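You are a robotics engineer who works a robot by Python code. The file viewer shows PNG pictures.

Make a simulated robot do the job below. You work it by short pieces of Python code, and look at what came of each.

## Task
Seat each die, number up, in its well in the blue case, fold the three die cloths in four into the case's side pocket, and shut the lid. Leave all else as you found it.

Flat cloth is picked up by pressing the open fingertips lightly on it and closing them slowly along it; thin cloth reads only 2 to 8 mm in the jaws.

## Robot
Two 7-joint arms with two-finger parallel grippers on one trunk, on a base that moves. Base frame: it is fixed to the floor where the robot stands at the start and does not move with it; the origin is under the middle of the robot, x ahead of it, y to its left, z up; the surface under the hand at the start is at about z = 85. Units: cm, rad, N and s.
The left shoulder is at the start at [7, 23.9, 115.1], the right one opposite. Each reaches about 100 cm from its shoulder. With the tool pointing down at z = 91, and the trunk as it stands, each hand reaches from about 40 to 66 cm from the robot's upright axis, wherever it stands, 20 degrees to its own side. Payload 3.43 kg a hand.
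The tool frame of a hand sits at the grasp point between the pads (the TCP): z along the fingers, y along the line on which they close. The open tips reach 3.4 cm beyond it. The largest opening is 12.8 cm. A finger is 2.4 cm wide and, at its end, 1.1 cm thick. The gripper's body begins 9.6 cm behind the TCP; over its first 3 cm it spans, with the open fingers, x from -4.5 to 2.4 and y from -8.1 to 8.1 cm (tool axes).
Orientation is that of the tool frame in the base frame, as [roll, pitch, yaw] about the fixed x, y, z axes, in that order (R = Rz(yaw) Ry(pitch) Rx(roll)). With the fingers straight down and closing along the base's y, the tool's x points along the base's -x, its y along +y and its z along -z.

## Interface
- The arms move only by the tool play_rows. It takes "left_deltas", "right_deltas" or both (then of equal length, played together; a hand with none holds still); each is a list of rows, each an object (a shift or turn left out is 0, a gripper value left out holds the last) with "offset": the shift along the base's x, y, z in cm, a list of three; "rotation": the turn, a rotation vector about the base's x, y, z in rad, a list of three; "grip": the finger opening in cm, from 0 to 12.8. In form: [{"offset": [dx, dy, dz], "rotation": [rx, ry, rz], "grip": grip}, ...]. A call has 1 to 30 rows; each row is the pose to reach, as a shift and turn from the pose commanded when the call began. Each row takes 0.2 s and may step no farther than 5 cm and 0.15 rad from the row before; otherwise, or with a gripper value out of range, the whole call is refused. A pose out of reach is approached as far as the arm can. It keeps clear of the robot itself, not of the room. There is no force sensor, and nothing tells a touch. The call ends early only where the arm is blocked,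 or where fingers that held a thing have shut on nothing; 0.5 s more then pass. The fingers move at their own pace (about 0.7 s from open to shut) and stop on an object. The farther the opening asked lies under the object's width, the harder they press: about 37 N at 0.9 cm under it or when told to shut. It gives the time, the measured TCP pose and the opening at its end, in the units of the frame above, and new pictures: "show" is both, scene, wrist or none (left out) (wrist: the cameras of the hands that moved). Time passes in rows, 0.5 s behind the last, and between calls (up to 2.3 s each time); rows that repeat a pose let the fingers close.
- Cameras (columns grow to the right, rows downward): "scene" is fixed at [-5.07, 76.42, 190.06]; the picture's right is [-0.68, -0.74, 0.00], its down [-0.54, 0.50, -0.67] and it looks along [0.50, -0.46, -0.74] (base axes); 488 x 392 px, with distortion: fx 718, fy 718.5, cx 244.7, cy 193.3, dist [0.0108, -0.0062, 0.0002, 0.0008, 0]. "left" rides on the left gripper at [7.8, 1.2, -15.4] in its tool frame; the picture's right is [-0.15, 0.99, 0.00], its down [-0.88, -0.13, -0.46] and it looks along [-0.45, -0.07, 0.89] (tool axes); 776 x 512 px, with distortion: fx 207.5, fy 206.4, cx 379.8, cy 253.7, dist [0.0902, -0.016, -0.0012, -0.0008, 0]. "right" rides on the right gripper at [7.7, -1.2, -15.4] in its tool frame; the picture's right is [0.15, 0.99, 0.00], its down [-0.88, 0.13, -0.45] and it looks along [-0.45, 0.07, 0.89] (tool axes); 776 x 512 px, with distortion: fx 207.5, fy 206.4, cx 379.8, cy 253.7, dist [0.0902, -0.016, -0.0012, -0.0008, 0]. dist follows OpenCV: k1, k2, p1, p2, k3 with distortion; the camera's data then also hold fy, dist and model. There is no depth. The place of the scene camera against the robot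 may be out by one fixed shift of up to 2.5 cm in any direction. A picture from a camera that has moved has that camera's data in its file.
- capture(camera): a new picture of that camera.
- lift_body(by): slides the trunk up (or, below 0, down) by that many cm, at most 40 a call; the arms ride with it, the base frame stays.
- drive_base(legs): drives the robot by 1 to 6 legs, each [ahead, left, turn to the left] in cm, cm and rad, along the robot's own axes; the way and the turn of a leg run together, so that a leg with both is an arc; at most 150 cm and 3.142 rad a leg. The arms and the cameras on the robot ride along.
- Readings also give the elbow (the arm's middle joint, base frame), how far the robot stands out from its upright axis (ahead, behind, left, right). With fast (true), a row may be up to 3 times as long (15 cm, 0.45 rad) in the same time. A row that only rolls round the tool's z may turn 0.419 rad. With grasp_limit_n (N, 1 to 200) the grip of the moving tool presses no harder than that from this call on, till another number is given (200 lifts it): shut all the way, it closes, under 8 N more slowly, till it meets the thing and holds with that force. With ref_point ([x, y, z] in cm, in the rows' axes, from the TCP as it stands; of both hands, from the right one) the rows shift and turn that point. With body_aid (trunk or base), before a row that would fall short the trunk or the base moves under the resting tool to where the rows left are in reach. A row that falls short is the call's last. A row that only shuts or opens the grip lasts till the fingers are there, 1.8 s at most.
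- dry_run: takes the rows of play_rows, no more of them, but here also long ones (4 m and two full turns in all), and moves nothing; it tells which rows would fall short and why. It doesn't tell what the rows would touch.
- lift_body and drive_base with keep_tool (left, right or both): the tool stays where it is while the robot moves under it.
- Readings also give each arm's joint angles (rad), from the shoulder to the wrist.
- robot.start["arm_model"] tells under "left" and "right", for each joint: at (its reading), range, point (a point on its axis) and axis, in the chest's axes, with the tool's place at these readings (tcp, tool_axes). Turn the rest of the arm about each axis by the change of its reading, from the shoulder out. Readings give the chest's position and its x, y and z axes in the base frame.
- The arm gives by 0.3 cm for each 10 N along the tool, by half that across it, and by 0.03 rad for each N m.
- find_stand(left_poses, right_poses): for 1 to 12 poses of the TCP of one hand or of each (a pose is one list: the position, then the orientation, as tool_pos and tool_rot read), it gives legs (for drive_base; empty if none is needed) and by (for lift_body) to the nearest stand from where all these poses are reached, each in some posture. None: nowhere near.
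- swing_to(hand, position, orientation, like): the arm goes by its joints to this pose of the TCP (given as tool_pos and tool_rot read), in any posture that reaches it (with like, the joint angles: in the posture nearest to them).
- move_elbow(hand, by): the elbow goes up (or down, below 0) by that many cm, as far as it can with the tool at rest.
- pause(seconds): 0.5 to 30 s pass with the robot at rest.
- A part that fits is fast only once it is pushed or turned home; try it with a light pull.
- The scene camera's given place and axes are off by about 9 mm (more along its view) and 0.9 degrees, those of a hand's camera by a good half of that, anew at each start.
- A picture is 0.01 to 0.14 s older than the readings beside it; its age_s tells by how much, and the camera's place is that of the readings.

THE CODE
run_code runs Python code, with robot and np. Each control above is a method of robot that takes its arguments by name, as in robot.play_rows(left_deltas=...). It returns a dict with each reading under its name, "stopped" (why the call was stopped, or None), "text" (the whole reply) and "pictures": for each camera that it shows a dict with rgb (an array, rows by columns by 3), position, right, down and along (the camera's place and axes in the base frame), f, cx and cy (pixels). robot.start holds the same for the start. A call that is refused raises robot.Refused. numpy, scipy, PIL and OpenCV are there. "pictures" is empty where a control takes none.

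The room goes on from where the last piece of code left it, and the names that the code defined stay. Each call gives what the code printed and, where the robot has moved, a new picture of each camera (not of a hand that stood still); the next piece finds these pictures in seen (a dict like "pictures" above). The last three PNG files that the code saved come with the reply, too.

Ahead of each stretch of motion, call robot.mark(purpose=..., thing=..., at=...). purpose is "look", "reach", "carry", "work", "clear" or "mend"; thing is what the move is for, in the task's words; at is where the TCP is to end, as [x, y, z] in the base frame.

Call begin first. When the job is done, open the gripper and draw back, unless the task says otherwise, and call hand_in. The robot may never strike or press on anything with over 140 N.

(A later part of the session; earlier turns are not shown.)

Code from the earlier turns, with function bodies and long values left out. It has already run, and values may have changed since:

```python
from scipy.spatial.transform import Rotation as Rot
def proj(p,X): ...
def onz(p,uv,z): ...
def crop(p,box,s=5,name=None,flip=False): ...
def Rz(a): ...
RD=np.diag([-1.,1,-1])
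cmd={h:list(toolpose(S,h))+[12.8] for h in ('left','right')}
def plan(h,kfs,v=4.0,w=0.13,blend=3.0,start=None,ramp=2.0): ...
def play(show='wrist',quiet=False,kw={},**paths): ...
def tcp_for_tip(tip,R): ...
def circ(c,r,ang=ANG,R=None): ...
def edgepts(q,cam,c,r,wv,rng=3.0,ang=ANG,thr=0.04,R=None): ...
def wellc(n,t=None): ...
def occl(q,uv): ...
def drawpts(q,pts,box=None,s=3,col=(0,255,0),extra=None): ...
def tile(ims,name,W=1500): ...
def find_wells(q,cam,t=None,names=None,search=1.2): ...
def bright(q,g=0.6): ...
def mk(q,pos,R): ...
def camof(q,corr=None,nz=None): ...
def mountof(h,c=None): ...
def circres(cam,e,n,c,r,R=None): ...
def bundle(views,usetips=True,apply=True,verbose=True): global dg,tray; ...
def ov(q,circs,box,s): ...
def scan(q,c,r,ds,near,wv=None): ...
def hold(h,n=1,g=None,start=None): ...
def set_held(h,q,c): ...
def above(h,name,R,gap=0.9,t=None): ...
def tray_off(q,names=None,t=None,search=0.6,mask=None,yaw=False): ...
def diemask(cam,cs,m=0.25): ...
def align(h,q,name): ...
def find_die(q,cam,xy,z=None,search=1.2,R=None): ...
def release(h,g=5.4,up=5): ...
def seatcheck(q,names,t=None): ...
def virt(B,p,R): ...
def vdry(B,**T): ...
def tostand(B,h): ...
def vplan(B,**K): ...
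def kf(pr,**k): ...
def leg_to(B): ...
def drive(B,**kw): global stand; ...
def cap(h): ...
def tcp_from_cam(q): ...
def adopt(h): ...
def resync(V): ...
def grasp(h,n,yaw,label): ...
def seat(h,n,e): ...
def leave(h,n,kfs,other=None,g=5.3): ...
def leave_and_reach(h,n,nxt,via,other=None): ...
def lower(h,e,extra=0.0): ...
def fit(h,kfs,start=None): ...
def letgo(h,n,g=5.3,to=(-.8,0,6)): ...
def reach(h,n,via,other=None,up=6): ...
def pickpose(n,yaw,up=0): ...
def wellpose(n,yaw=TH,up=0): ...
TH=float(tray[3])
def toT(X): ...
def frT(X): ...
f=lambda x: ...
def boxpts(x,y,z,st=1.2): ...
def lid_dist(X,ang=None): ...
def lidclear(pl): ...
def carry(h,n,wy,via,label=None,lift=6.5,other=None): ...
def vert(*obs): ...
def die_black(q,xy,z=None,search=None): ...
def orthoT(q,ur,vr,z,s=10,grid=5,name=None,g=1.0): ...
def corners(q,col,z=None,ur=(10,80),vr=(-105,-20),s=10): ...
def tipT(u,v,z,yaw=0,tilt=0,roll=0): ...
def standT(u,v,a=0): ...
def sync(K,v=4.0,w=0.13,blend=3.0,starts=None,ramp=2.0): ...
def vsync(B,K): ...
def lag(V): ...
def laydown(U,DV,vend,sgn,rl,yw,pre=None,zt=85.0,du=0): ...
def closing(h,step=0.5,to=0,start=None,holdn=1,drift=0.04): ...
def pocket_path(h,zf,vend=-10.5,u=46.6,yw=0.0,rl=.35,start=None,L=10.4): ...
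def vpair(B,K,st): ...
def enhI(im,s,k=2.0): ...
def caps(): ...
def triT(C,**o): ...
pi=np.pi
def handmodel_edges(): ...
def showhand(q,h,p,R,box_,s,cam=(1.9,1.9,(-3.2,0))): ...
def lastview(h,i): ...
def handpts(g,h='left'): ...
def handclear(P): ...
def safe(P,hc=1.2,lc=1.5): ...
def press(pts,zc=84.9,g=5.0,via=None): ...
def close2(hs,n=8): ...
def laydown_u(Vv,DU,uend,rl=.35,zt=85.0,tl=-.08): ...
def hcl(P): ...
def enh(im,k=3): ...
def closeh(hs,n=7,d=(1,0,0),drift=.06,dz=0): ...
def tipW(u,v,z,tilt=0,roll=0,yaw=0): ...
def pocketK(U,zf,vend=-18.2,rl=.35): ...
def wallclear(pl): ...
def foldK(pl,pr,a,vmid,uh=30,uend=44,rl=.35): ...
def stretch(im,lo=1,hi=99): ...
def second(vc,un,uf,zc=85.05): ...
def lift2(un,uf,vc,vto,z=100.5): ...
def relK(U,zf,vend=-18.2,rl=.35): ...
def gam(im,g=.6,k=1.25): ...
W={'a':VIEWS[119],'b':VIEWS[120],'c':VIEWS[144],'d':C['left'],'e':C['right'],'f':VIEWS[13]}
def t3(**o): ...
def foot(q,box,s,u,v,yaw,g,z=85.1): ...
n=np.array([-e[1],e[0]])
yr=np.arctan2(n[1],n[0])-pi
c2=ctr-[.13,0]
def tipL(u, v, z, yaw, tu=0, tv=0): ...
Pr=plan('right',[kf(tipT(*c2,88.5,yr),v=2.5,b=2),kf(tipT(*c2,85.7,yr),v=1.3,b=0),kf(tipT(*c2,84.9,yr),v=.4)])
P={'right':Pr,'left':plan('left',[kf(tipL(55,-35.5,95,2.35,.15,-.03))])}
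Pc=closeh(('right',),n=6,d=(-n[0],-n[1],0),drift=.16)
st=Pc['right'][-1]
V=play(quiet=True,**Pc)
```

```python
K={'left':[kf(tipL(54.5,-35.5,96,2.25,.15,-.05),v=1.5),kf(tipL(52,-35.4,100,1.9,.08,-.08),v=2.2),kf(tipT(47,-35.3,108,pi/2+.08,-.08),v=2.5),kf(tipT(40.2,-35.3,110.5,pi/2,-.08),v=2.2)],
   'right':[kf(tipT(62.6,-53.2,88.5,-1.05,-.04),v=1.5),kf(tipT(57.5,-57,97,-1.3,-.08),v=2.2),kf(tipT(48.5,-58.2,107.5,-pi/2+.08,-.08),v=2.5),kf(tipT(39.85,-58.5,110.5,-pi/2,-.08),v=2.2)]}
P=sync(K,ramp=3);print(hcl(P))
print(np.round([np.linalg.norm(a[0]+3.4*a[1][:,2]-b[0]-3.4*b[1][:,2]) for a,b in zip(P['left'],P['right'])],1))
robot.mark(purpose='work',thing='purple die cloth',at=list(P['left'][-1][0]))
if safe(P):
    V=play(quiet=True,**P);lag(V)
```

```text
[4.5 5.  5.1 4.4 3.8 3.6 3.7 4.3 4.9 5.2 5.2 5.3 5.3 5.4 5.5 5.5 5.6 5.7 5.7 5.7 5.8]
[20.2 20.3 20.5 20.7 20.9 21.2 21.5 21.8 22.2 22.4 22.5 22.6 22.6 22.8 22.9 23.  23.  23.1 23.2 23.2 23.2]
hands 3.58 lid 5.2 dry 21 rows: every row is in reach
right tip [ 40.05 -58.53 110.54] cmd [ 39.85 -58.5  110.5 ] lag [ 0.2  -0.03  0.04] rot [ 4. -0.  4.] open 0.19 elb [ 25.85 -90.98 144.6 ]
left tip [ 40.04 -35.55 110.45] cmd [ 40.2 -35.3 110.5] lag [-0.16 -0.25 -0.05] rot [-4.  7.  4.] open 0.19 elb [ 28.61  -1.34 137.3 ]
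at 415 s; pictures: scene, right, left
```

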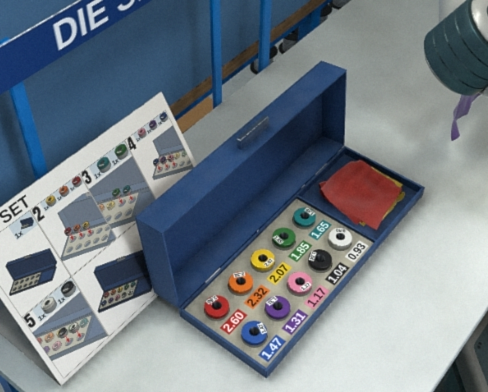

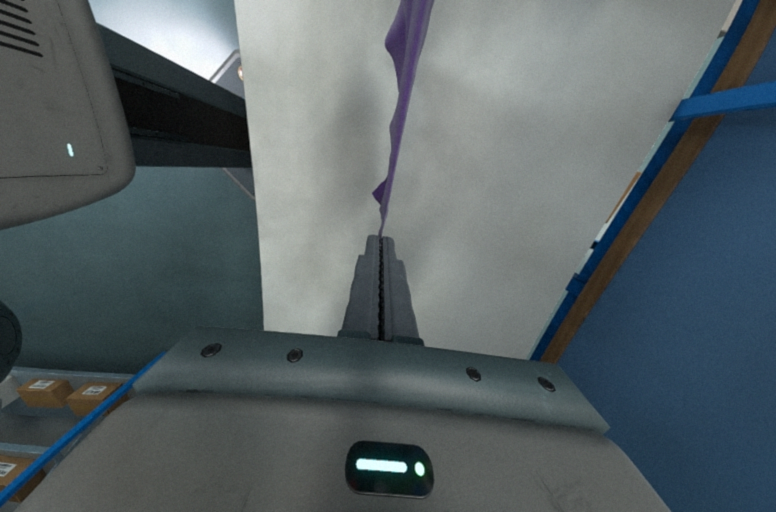

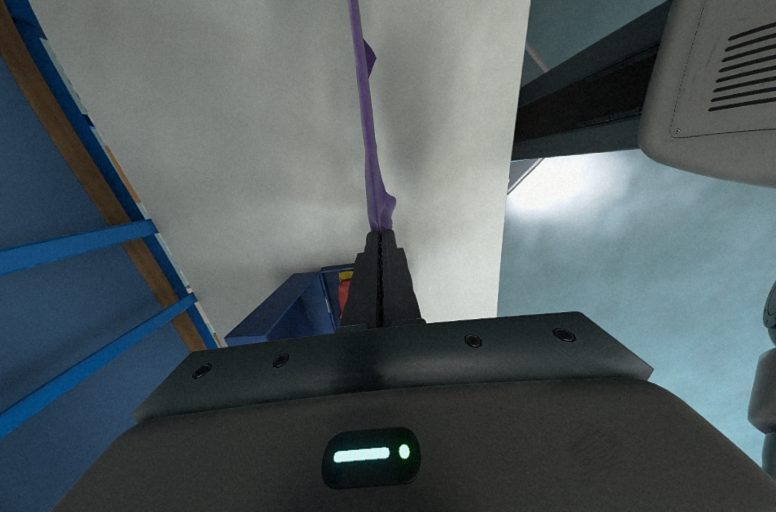

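```python
YW={'left':pi/2,'right':-pi/2};VV={'left':-35.25,'right':-58.55};DU={'left':.18,'right':-.18}
def TS(h,u,z,dv=0,tl=-.08): return tipT(u+DU[h],VV[h]+dv,z,YW[h],tl)
K={h:[kf(TS(h,42.5,106),v=1.8),kf(TS(h,50,99),v=1.8),kf(TS(h,60.5,92),v=1.8)] for h in YW}
P=sync(K,ramp=2)
robot.mark(purpose='work',thing='purple die cloth',at=list(P['left'][-1][0]))
if safe(P):
    V=play(quiet=True,**P);lag(V)
    tile([gam(orthoT(V[h],(36,66),(-63,-31),85.15,22,2)) for h in('left','right')],'a.png')
```

```text
hands 5.76 lid 6.7 dry 18 rows: every row is in reach
right tip [ 60.46 -58.6   92.06] cmd [ 60.32 -58.55  92.  ] lag [ 0.14 -0.05  0.06] rot [-2.  0. -3.] open 0.19 elb [ 38.7  -84.57 130.8 ]
left tip [ 60.52 -35.53  91.97] cmd [ 60.68 -35.25  92.  ] lag [-0.16 -0.28 -0.03] rot [-4.  8.  4.] open 0.19 elb [ 38.54  -8.05 125.4 ]
at 421 s; pictures: scene, right, left, a.png
```

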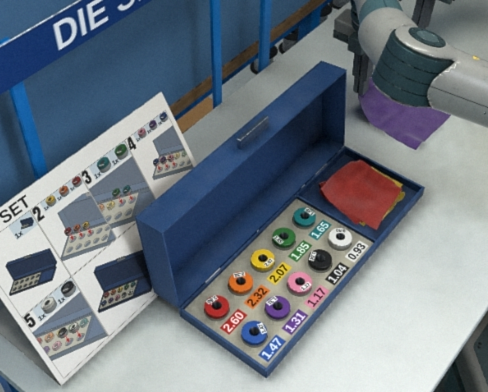

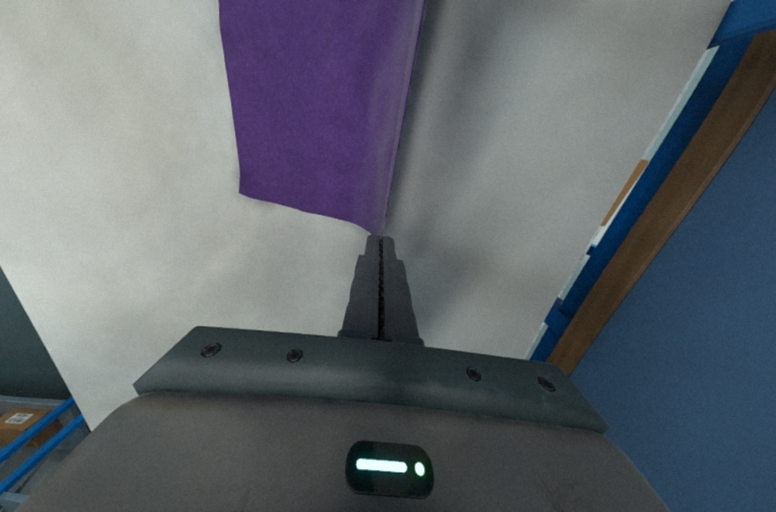

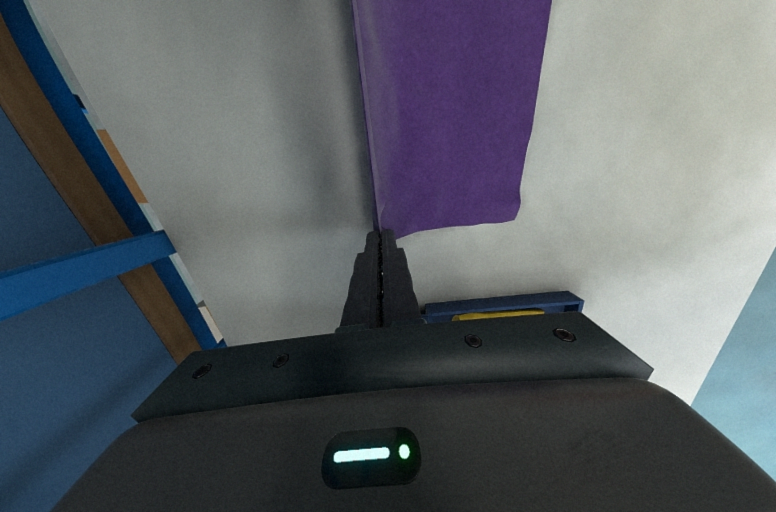

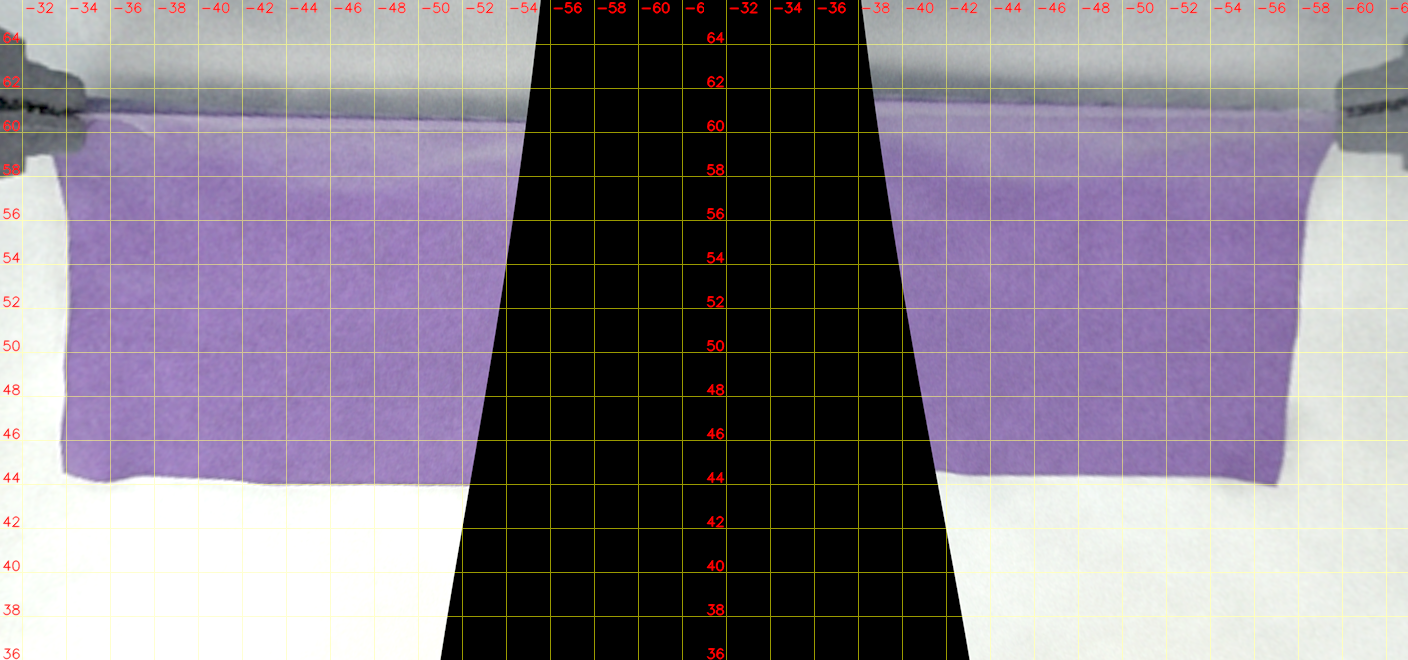

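```python
C=caps()
tile([gam(crop(C['left'],(350,150,540,260),5)),gam(crop(C['right'],(225,150,415,260),5)),gam(crop(C['scene'],(350,55,460,160),7))],'a.png',2000)
```

```text
at 421 s; pictures: a.png
```

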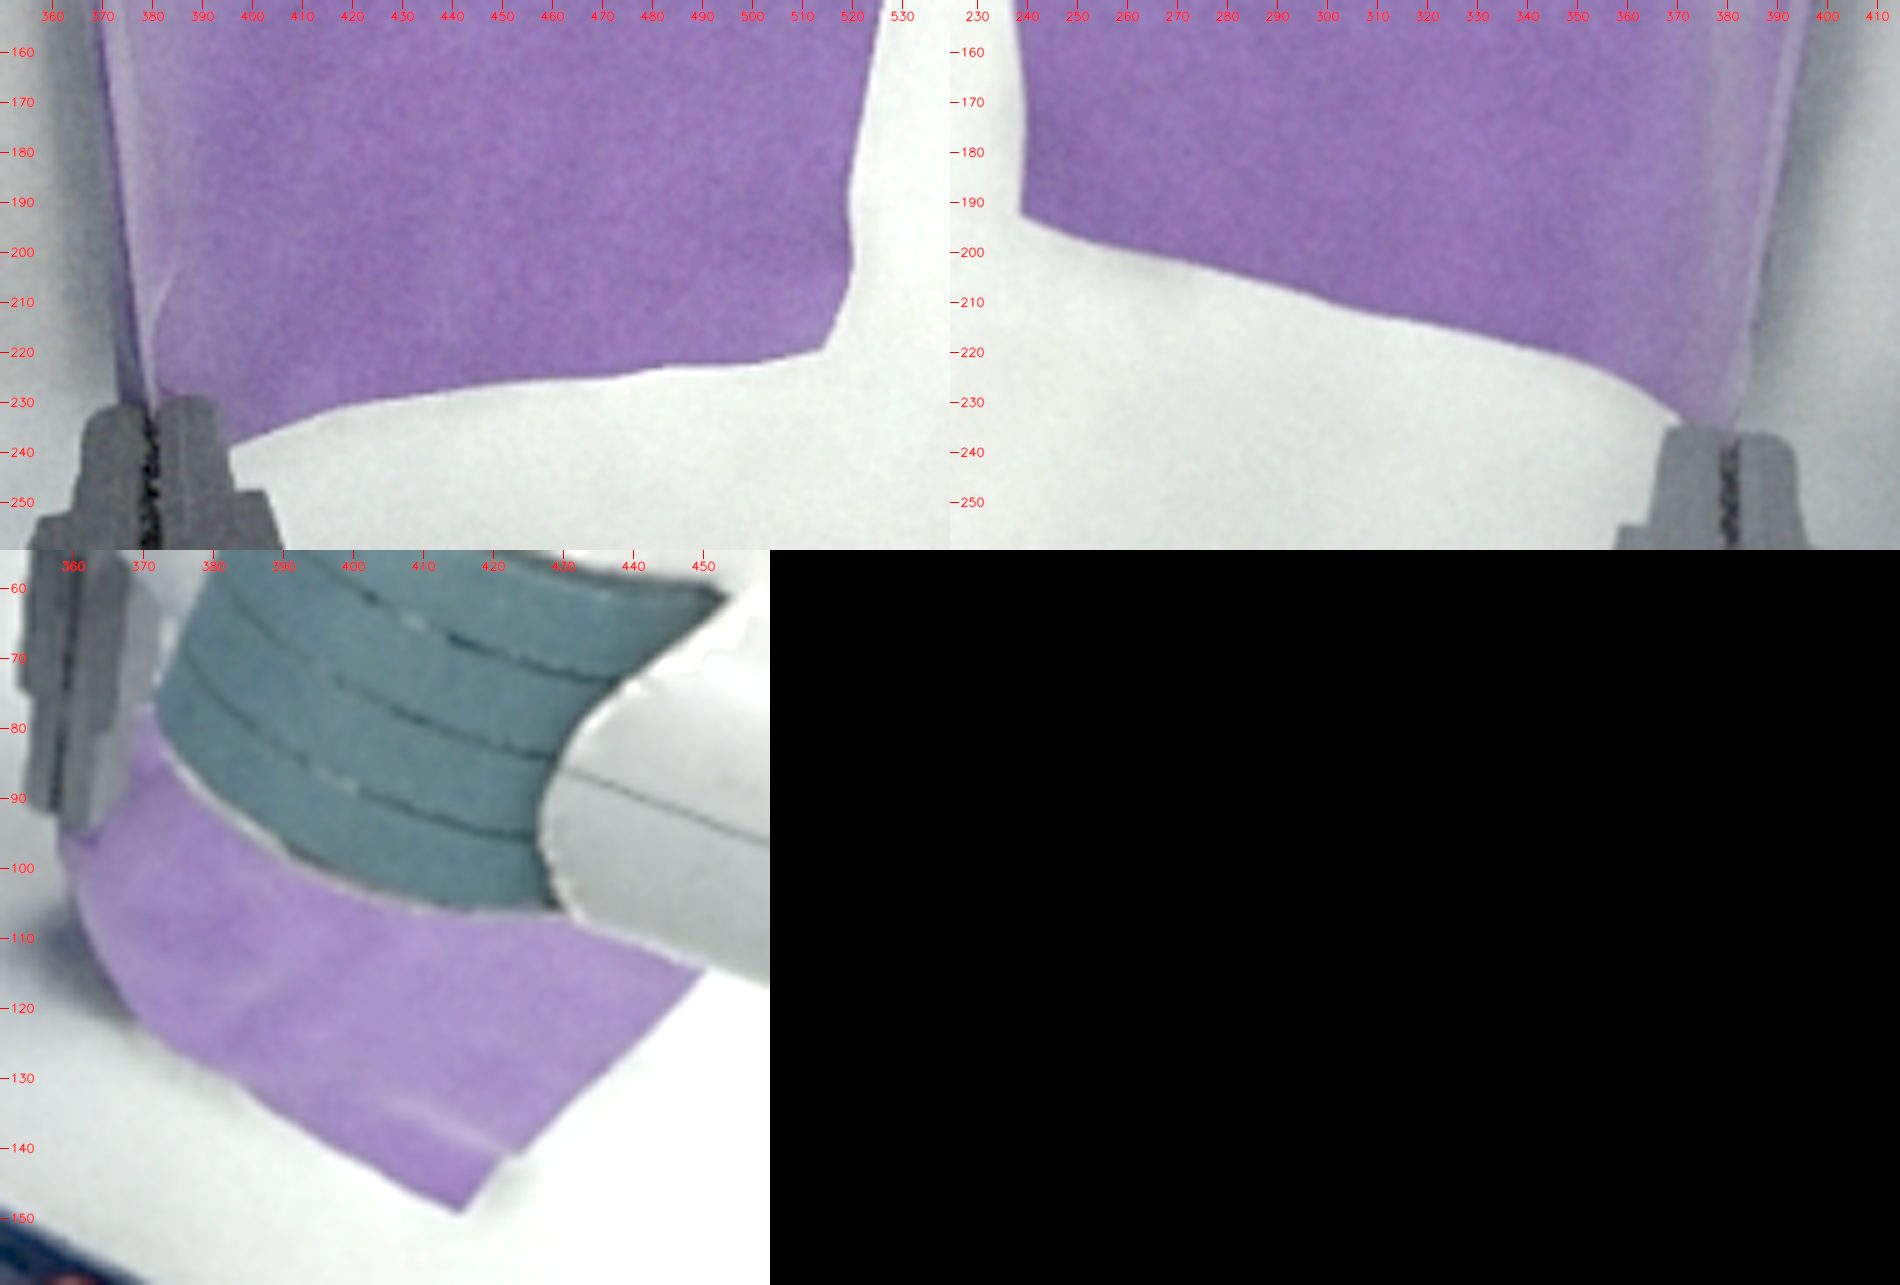

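```python
c=camof(C['scene']);pts=[]
for uv in [(415.5,149.5),(395,139),(380,129),(368,120.5),(362,110),(358.5,98)]:
    a=toT(np.ravel(onz(c,np.array(uv,float),85)));b=toT(np.ravel(onz(c,np.array(uv,float),95)))
    t=(-34.1-a[1])/(b[1]-a[1]);pts.append(a+(b-a)*t);print(uv,a,pts[-1])
pts.append(np.array([60.5,-34.4,92]));pts=np.array(pts);print(np.linalg.norm(np.diff(pts,axis=0),axis=1).sum())
print(proj(c,frT([60.5,-34.3,92])))
```

```text
(415.5, 149.5) [ 44.76 -33.74  85.  ] [ 44.89 -34.1   84.65]
(395, 139) [ 49.84 -33.84  85.  ] [ 49.95 -34.1   84.75]
(380, 129) [ 54.04 -34.56  85.  ] [ 53.84 -34.1   85.44]
(368, 120.5) [ 57.58 -35.29  85.  ] [ 57.02 -34.1   86.14]
(362, 110) [ 60.51 -37.48  85.  ] [ 58.88 -34.1   88.16]
(358.5, 98) [ 63.37 -40.54  85.  ] [ 60.18 -34.1   90.86]
19.234899926059256
[358.43  92.85]
at 421 s; pictures: none, as the robot has not moved
```

```python
DV={'left':1.2,'right':1.6}
K={h:[kf(TS(h,56.5,92.3,DV[h]*.4),v=1.5),kf(TS(h,52.2,90.8,DV[h]*.8),v=1.5),kf(TS(h,49.3,87.8,DV[h]),v=1.3),kf(TS(h,48.7,85.65,DV[h]),v=.9)] for h in YW}
P=sync(K,ramp=2,blend=2)
robot.mark(purpose='work',thing='purple die cloth',at=list(P['left'][-1][0]))
if safe(P):
    V=play(quiet=True,**P);lag(V)
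    tile([gam(orthoT(V[h],(40,62),(-62,-30),85.25,24,2)) for h in('left','right')],'a.png',1600)
```

```text
hands 5.45 lid 6.1 dry 14 rows: every row is in reach
right tip [ 48.68 -57.03  85.77] cmd [ 48.52 -56.95  85.65] lag [ 0.16 -0.08  0.12] rot [-4. -1. -3.] open 0.19 elb [ 38.36 -86.94 129.5 ]
left tip [ 48.72 -34.33  85.77] cmd [ 48.88 -34.05  85.65] lag [-0.16 -0.28  0.12] rot [-3.  6.  5.] open 0.19 elb [ 35.98  -2.72 124.2 ]
at 424 s; pictures: scene, right, left, a.png
```

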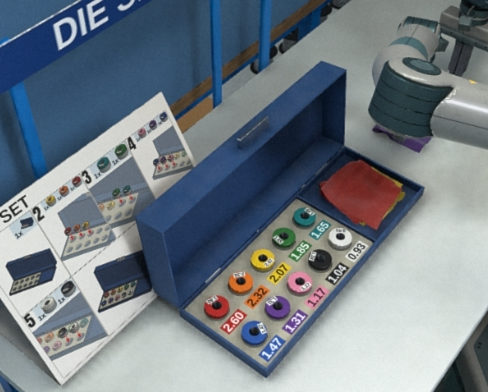

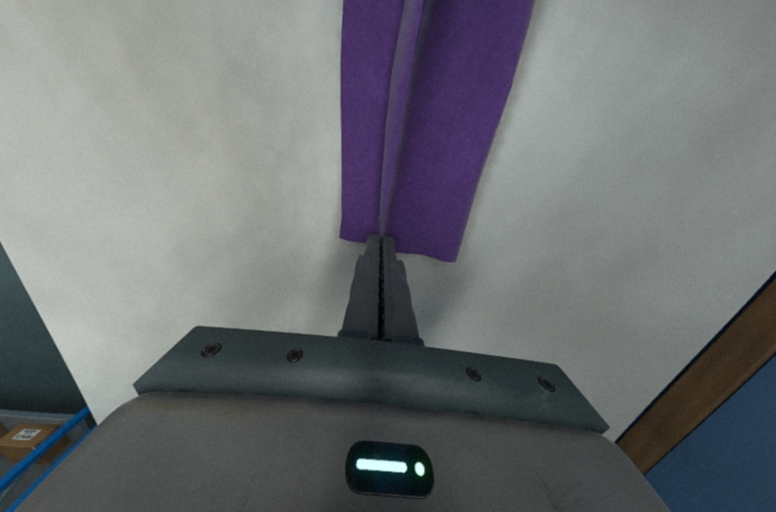

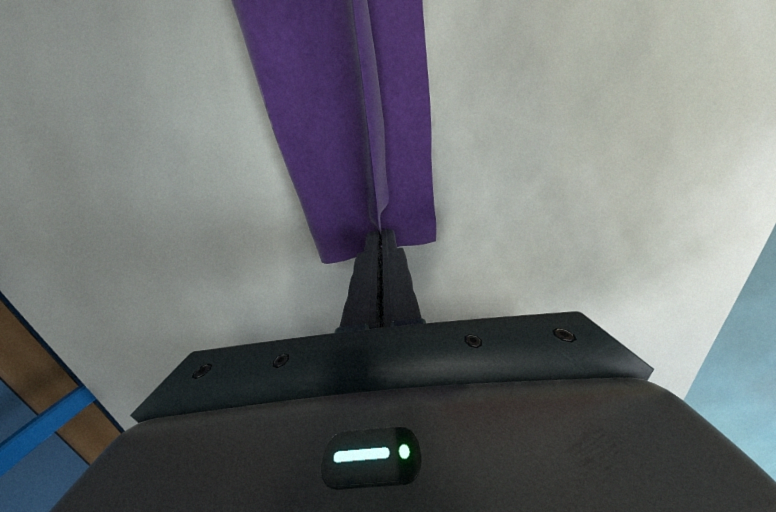

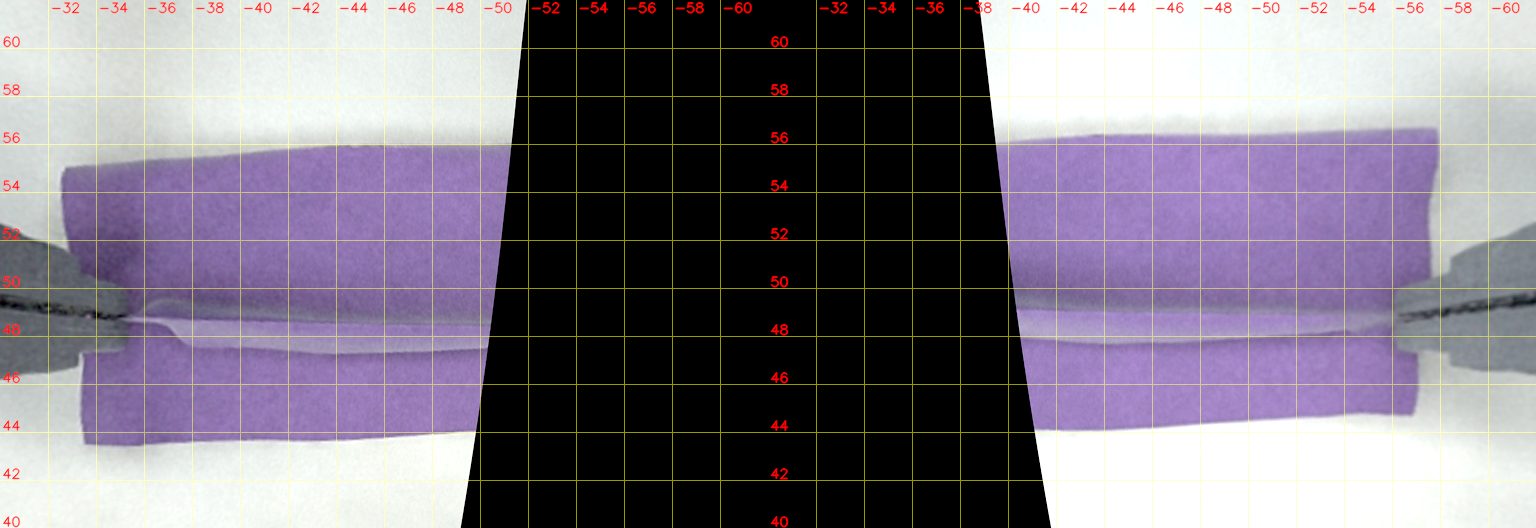

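```python
UE={'left':46.4,'right':47.1}
K={h:[kf(TS(h,UE[h],85.6,DV[h]),g=3.7,v=.45),kf(TS(h,UE[h]-.3,86.5,DV[h]),v=.8),kf(TS(h,UE[h]+1,92,DV[h]),v=2)] for h in YW}
P=sync(K,ramp=1,blend=.5)
robot.mark(purpose='clear',thing='purple die cloth',at=list(P['left'][-1][0]))
if safe(P):
    V=play(quiet=True,**P);lag(V)
    tile([gam(orthoT(V[h],(40,62),(-62,-30),85.25,24,2)) for h in('left','right')],'a.png',1600)
```

```text
hands 5.44 lid 7.3 dry 10 rows: every row is in reach
right tip [ 48.1  -57.07  92.06] cmd [ 47.92 -56.95  92.  ] lag [ 0.18 -0.12  0.06] rot [-5.  3. -3.] open 3.67 elb [ 36.49 -87.99 132.9 ]
left tip [ 47.37 -34.26  91.99] cmd [ 47.58 -34.05  92.  ] lag [-0.21 -0.21 -0.01] rot [ 0.  2. -3.] open 3.72 elb [ 34.39  -1.88 127.7 ]
at 426 s; pictures: scene, right, left, a.png
```

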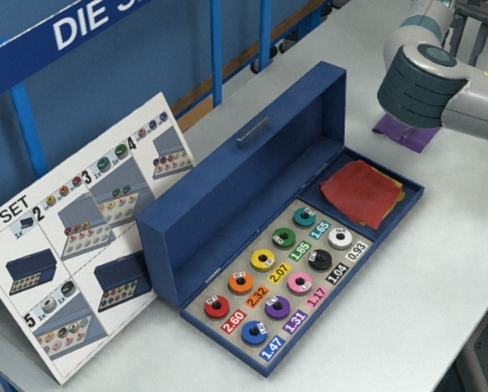

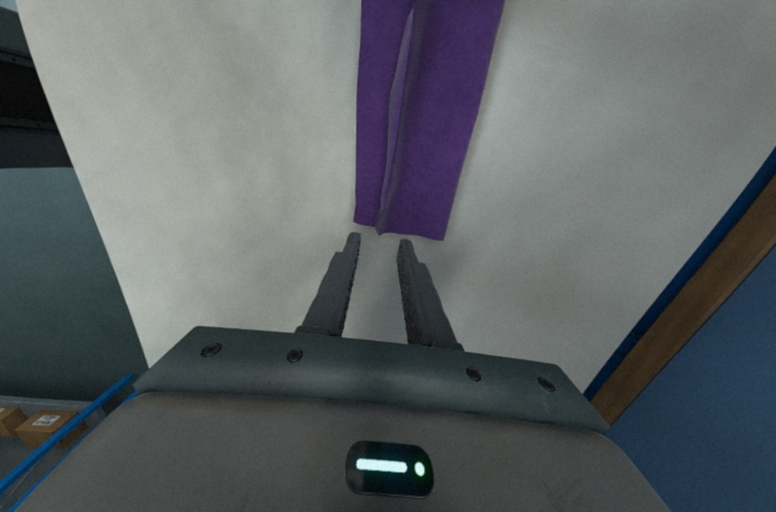

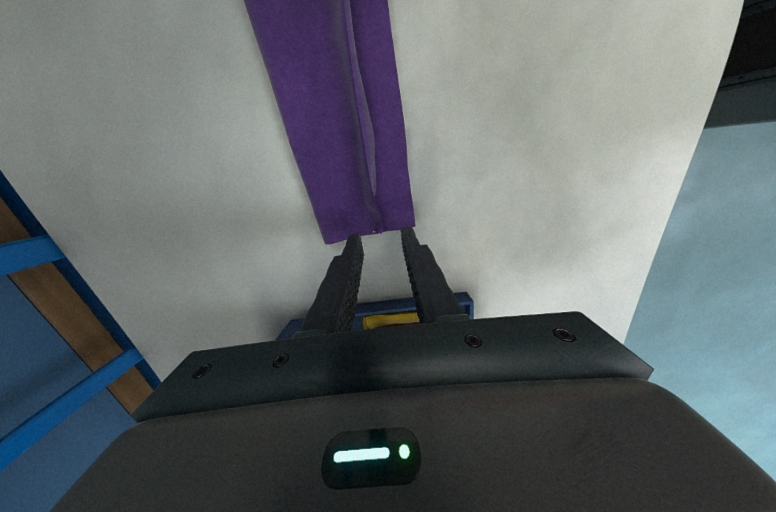

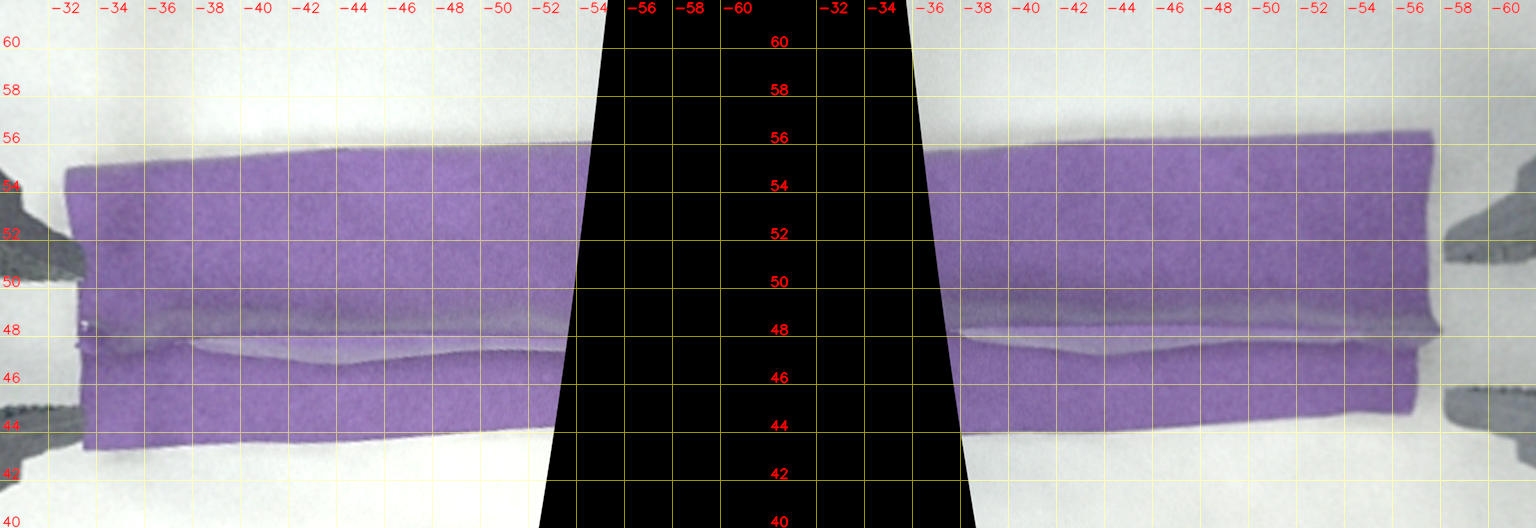

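```python
C=caps()
tile([gam(crop(C['left'],(320,150,430,255),8)),gam(crop(C['right'],(345,140,455,245),8)),gam(crop(C['scene'],(365,105,450,160),10))],'a.png',2000)
```

```text
at 426 s; pictures: a.png
```

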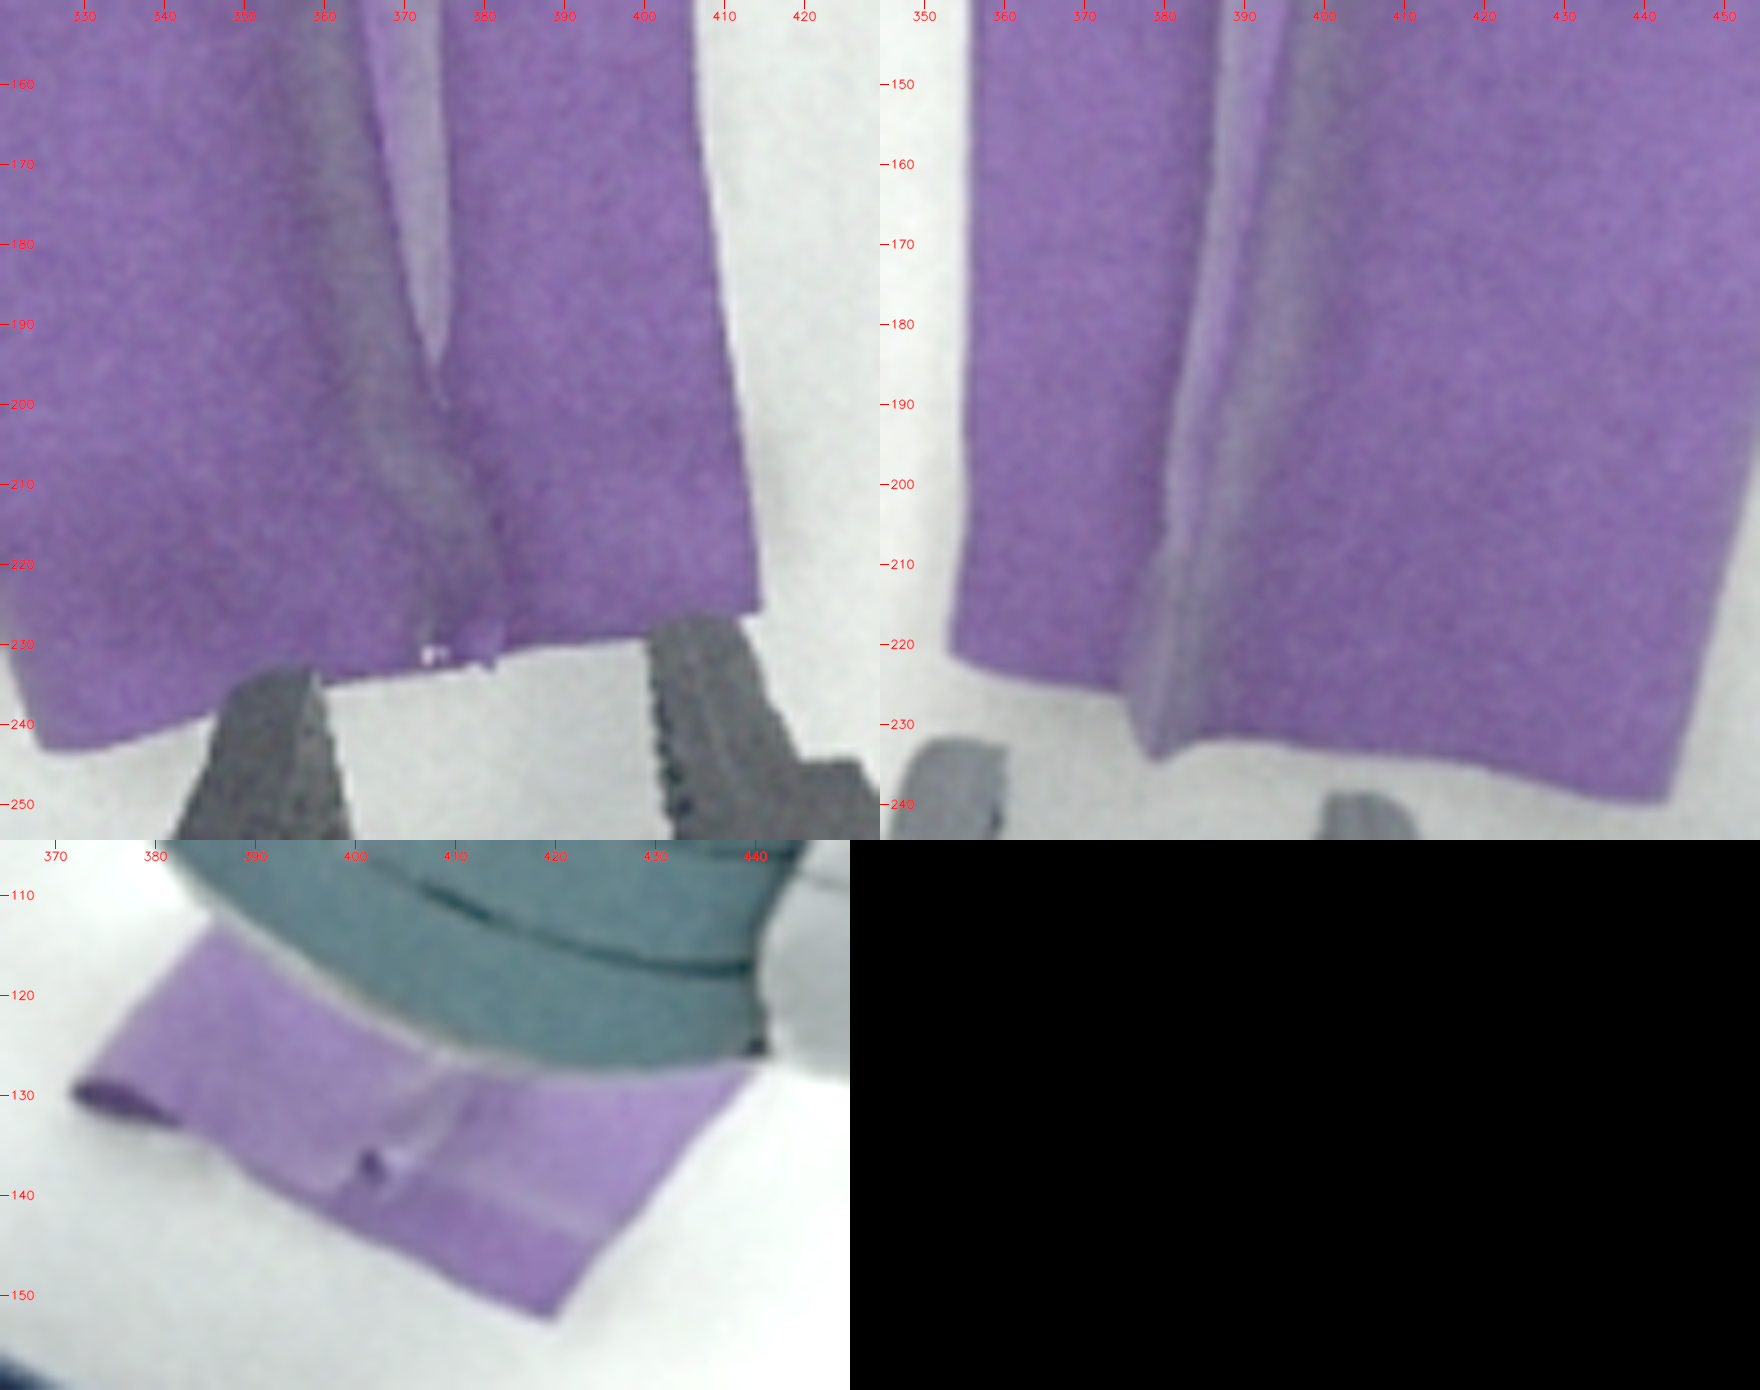

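```python
def TT(h,u,v,z,rl=0,tl=-.08):
    o={'left':(.2,.23),'right':(-.17,.1)}[h]
    return tipT(u+o[0],v+o[1],z,YW[h],tl,{'left':1,'right':-1}[h]*rl)
RP={'left':(47.9,-34.9),'right':(48.0,-55.9)}
K={h:[kf(TT(h,*RP[h],88.5),g=3.2,v=2),kf(TT(h,*RP[h],86.25),v=1.2)] for h in YW}
P=sync(K,ramp=1.5,blend=1)
robot.mark(purpose='mend',thing='purple die cloth',at=list(P['left'][-1][0]))
Pc={h:[(P[h][-1][0]+[0,0,dz],P[h][-1][1],g) for dz,g in((-.0,2.2),(-.0,1.2))] for h in P}
if safe(P):
    V=play(quiet=True,**P);lag(V)
    tile([gam(crop(V['left'],(330,170,440,275),8)),gam(crop(V['right'],(330,170,440,275),8))],'a.png',2000)
```

```text
hands 3.68 lid 7.9 dry 6 rows: every row is in reach
right tip [ 48.01 -55.89  86.31] cmd [ 47.83 -55.8   86.25] lag [ 0.18 -0.09  0.06] rot [-1. -1. -2.] open 3.07 elb [ 38.54 -86.36 129.7 ]
left tip [ 47.93 -34.9   86.18] cmd [ 48.1  -34.67  86.25] lag [-0.17 -0.23 -0.07] rot [ 2.  6. -3.] open 3.12 elb [ 36.12  -3.15 124.7 ]
at 428 s; pictures: scene, right, left, a.png
```

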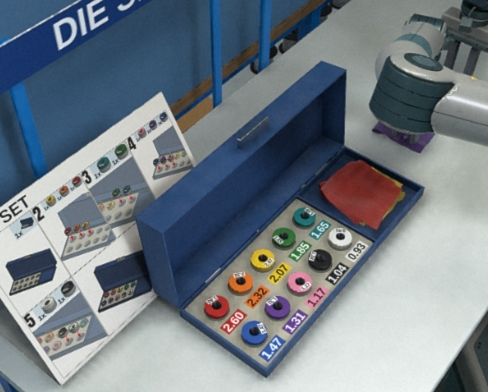

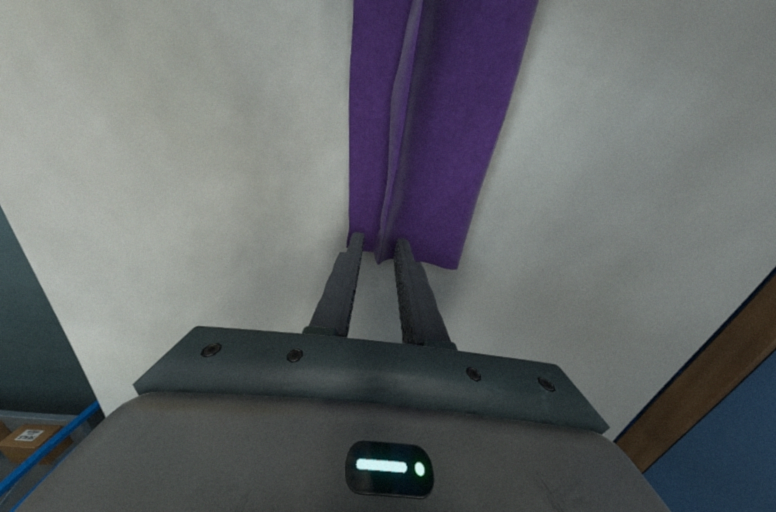

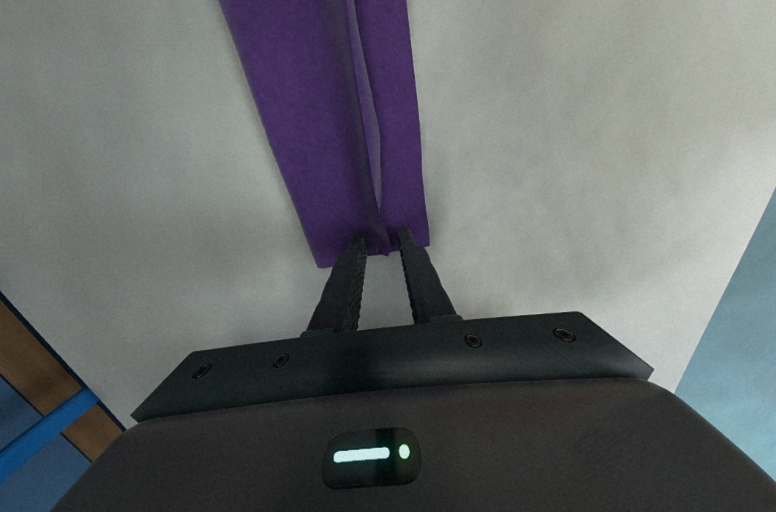

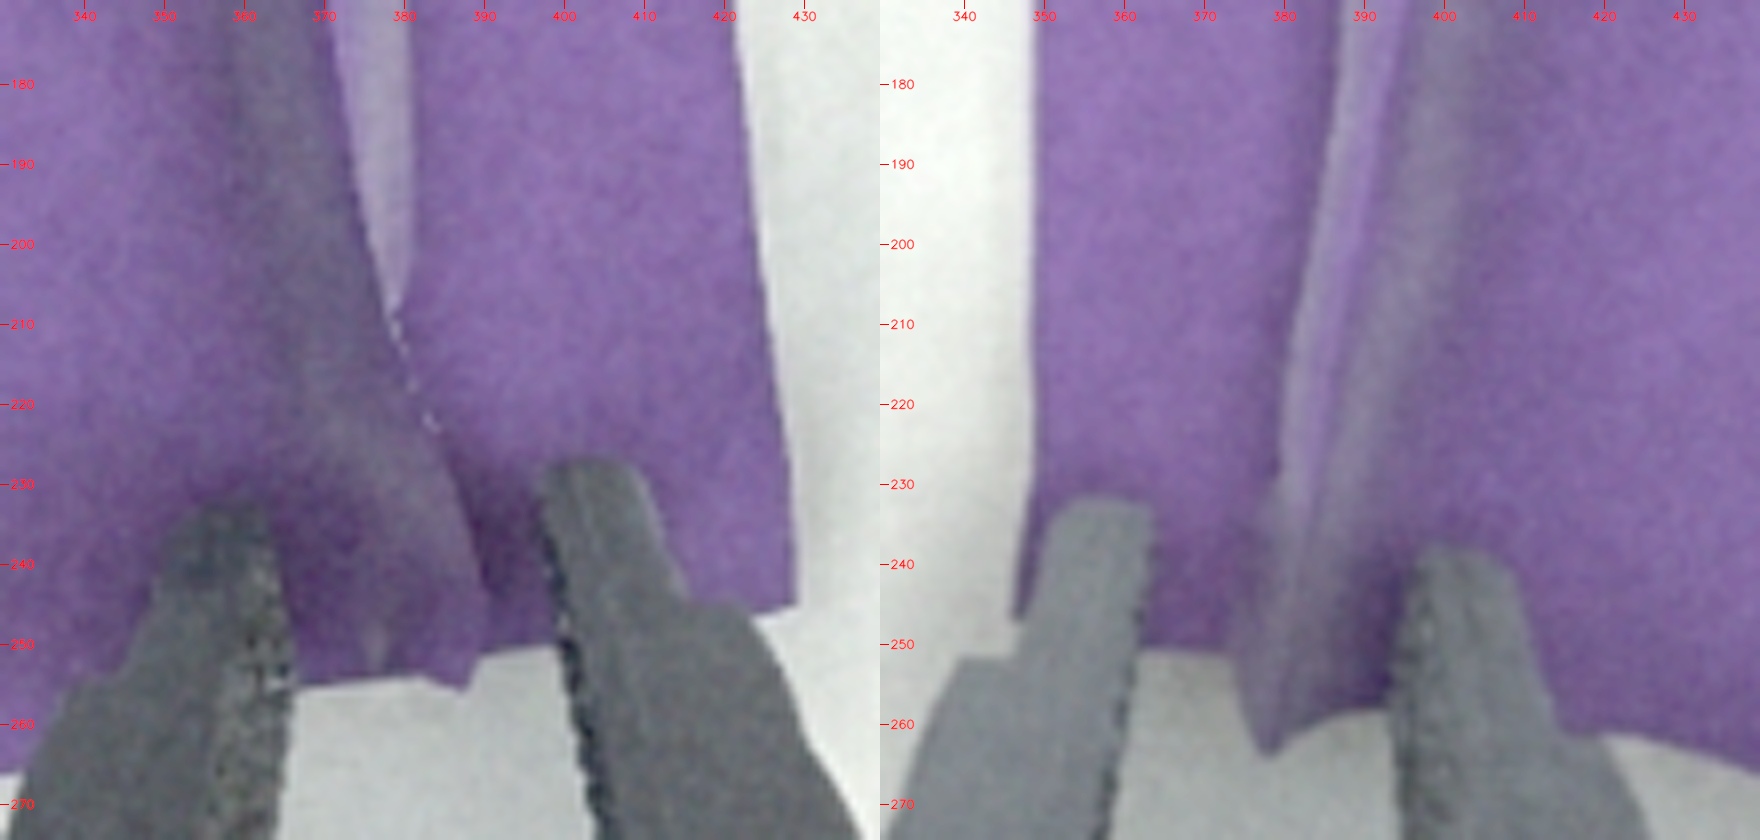

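```python
W['o']=C['left'];W['p']=C['right'];W['s']=C['scene'];C=caps();W['q']=C['left'];W['r']=C['right'];W['t']=C['scene']
print('right top',t3(p=(379,234.5),r=(378,264)))
print('left top',t3(o=(380.5,233),q=(388,255.5)))
print('left speck',t3(o=(373.5,231.3),q=(376.7,250)))
print('left corner',t3(o=(414.5,226),q=(429.5,245)),t3(o=(414.5,226),q=(429.5,245),s=(420,152.5)))
print('right corner',t3(p=(353,221.5),r=(346,247)))
print('loop',t3(o=(378,232),s=(401.5,137)))
tile([gam(crop(W['s'],(385,122,425,152),20)),gam(crop(W['t'],(385,122,425,152),20))],'a.png',2000)
```

```text
right top (array([ 48.15, -57.47,  87.06]), [array([-0.1, -0. ]), array([0.1, 0. ])])
left top (array([ 47.51, -33.68,  87.04]), [array([ 0.4, -0.1]), array([-0.5,  0.2])])
left speck (array([ 48.69, -32.93,  83.12]), [array([-0.2,  0. ]), array([ 0.3, -0.1])])
left corner (array([ 43.25, -33.46,  85.18]), [array([ 0.2, -0.2]), array([-0.3,  0.2])]) (array([ 43.33, -33.43,  85.17]), [array([-0.4,  0.2]), array([-1.1,  0.6]), array([0.9, 0.2])])
right corner (array([ 44.78, -56.71,  85.66]), [array([-0.1, -0. ]), array([0.1, 0. ])])
loop (array([ 48.13, -33.63,  86.6 ]), [array([-2.1,  0.9]), array([1.2, 0.5])])
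at 428 s; pictures: a.png
```

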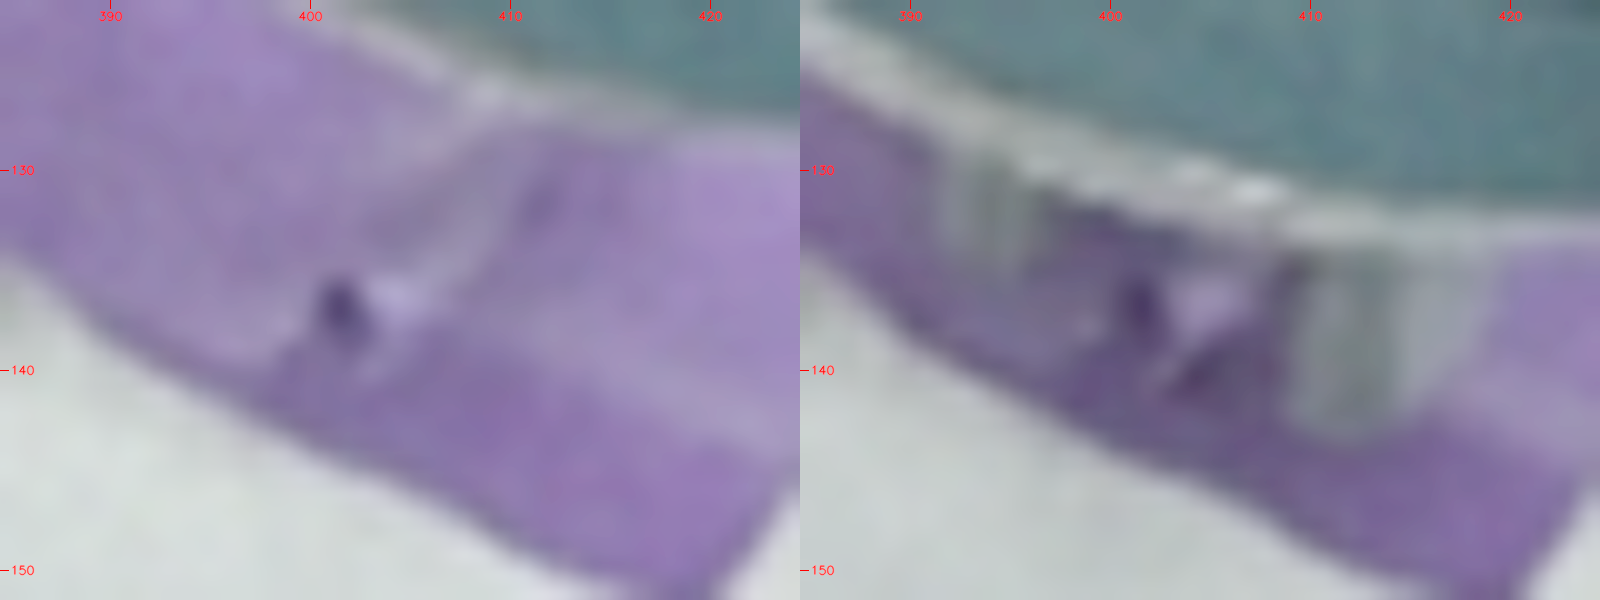

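```python
Pc=closeh(('left','right'),n=4,d=(-1,0,0),drift=.16)
for h in Pc:
    st=Pc[h][-1];Pc[h][-1]=(st[0]+frT([-.16,0,0]),st[1],0);Pc[h].append((st[0]+frT([-.2,0,.16]),st[1],0))
K={'left':[kf(TT('left',47.6,-34.8,89.2),v=1)],'right':[kf(TT('right',48.3,-56.0,89.2),v=1)]}
Pl=sync(K,starts={h:Pc[h][-1] for h in Pc},ramp=1)
P={h:Pc[h]+Pl[h] for h in Pc}
if safe(P):
    V=play(quiet=True,**P);lag(V)
    C=caps()
    tile([gam(crop(C['left'],(320,100,440,275),5)),gam(crop(C['right'],(330,100,450,275),5)),gam(crop(C['scene'],(365,105,450,160),8))],'a.png',2000)
```

```text
hands 3.68 lid 8.0 dry 11 rows: every row is in reach
right tip [ 48.32 -56.01  89.27] cmd [ 48.13 -55.9   89.2 ] lag [ 0.19 -0.11  0.07] rot [-2.  2. -2.] open 0.19 elb [ 37.68 -86.74 131.4 ]
left tip [ 47.64 -34.82  89.11] cmd [ 47.8  -34.57  89.2 ] lag [-0.16 -0.25 -0.09] rot [-1.  7. -3.] open 0.22 elb [ 35.39  -2.63 126.1 ]
at 433 s; pictures: scene, right, left, a.png
```

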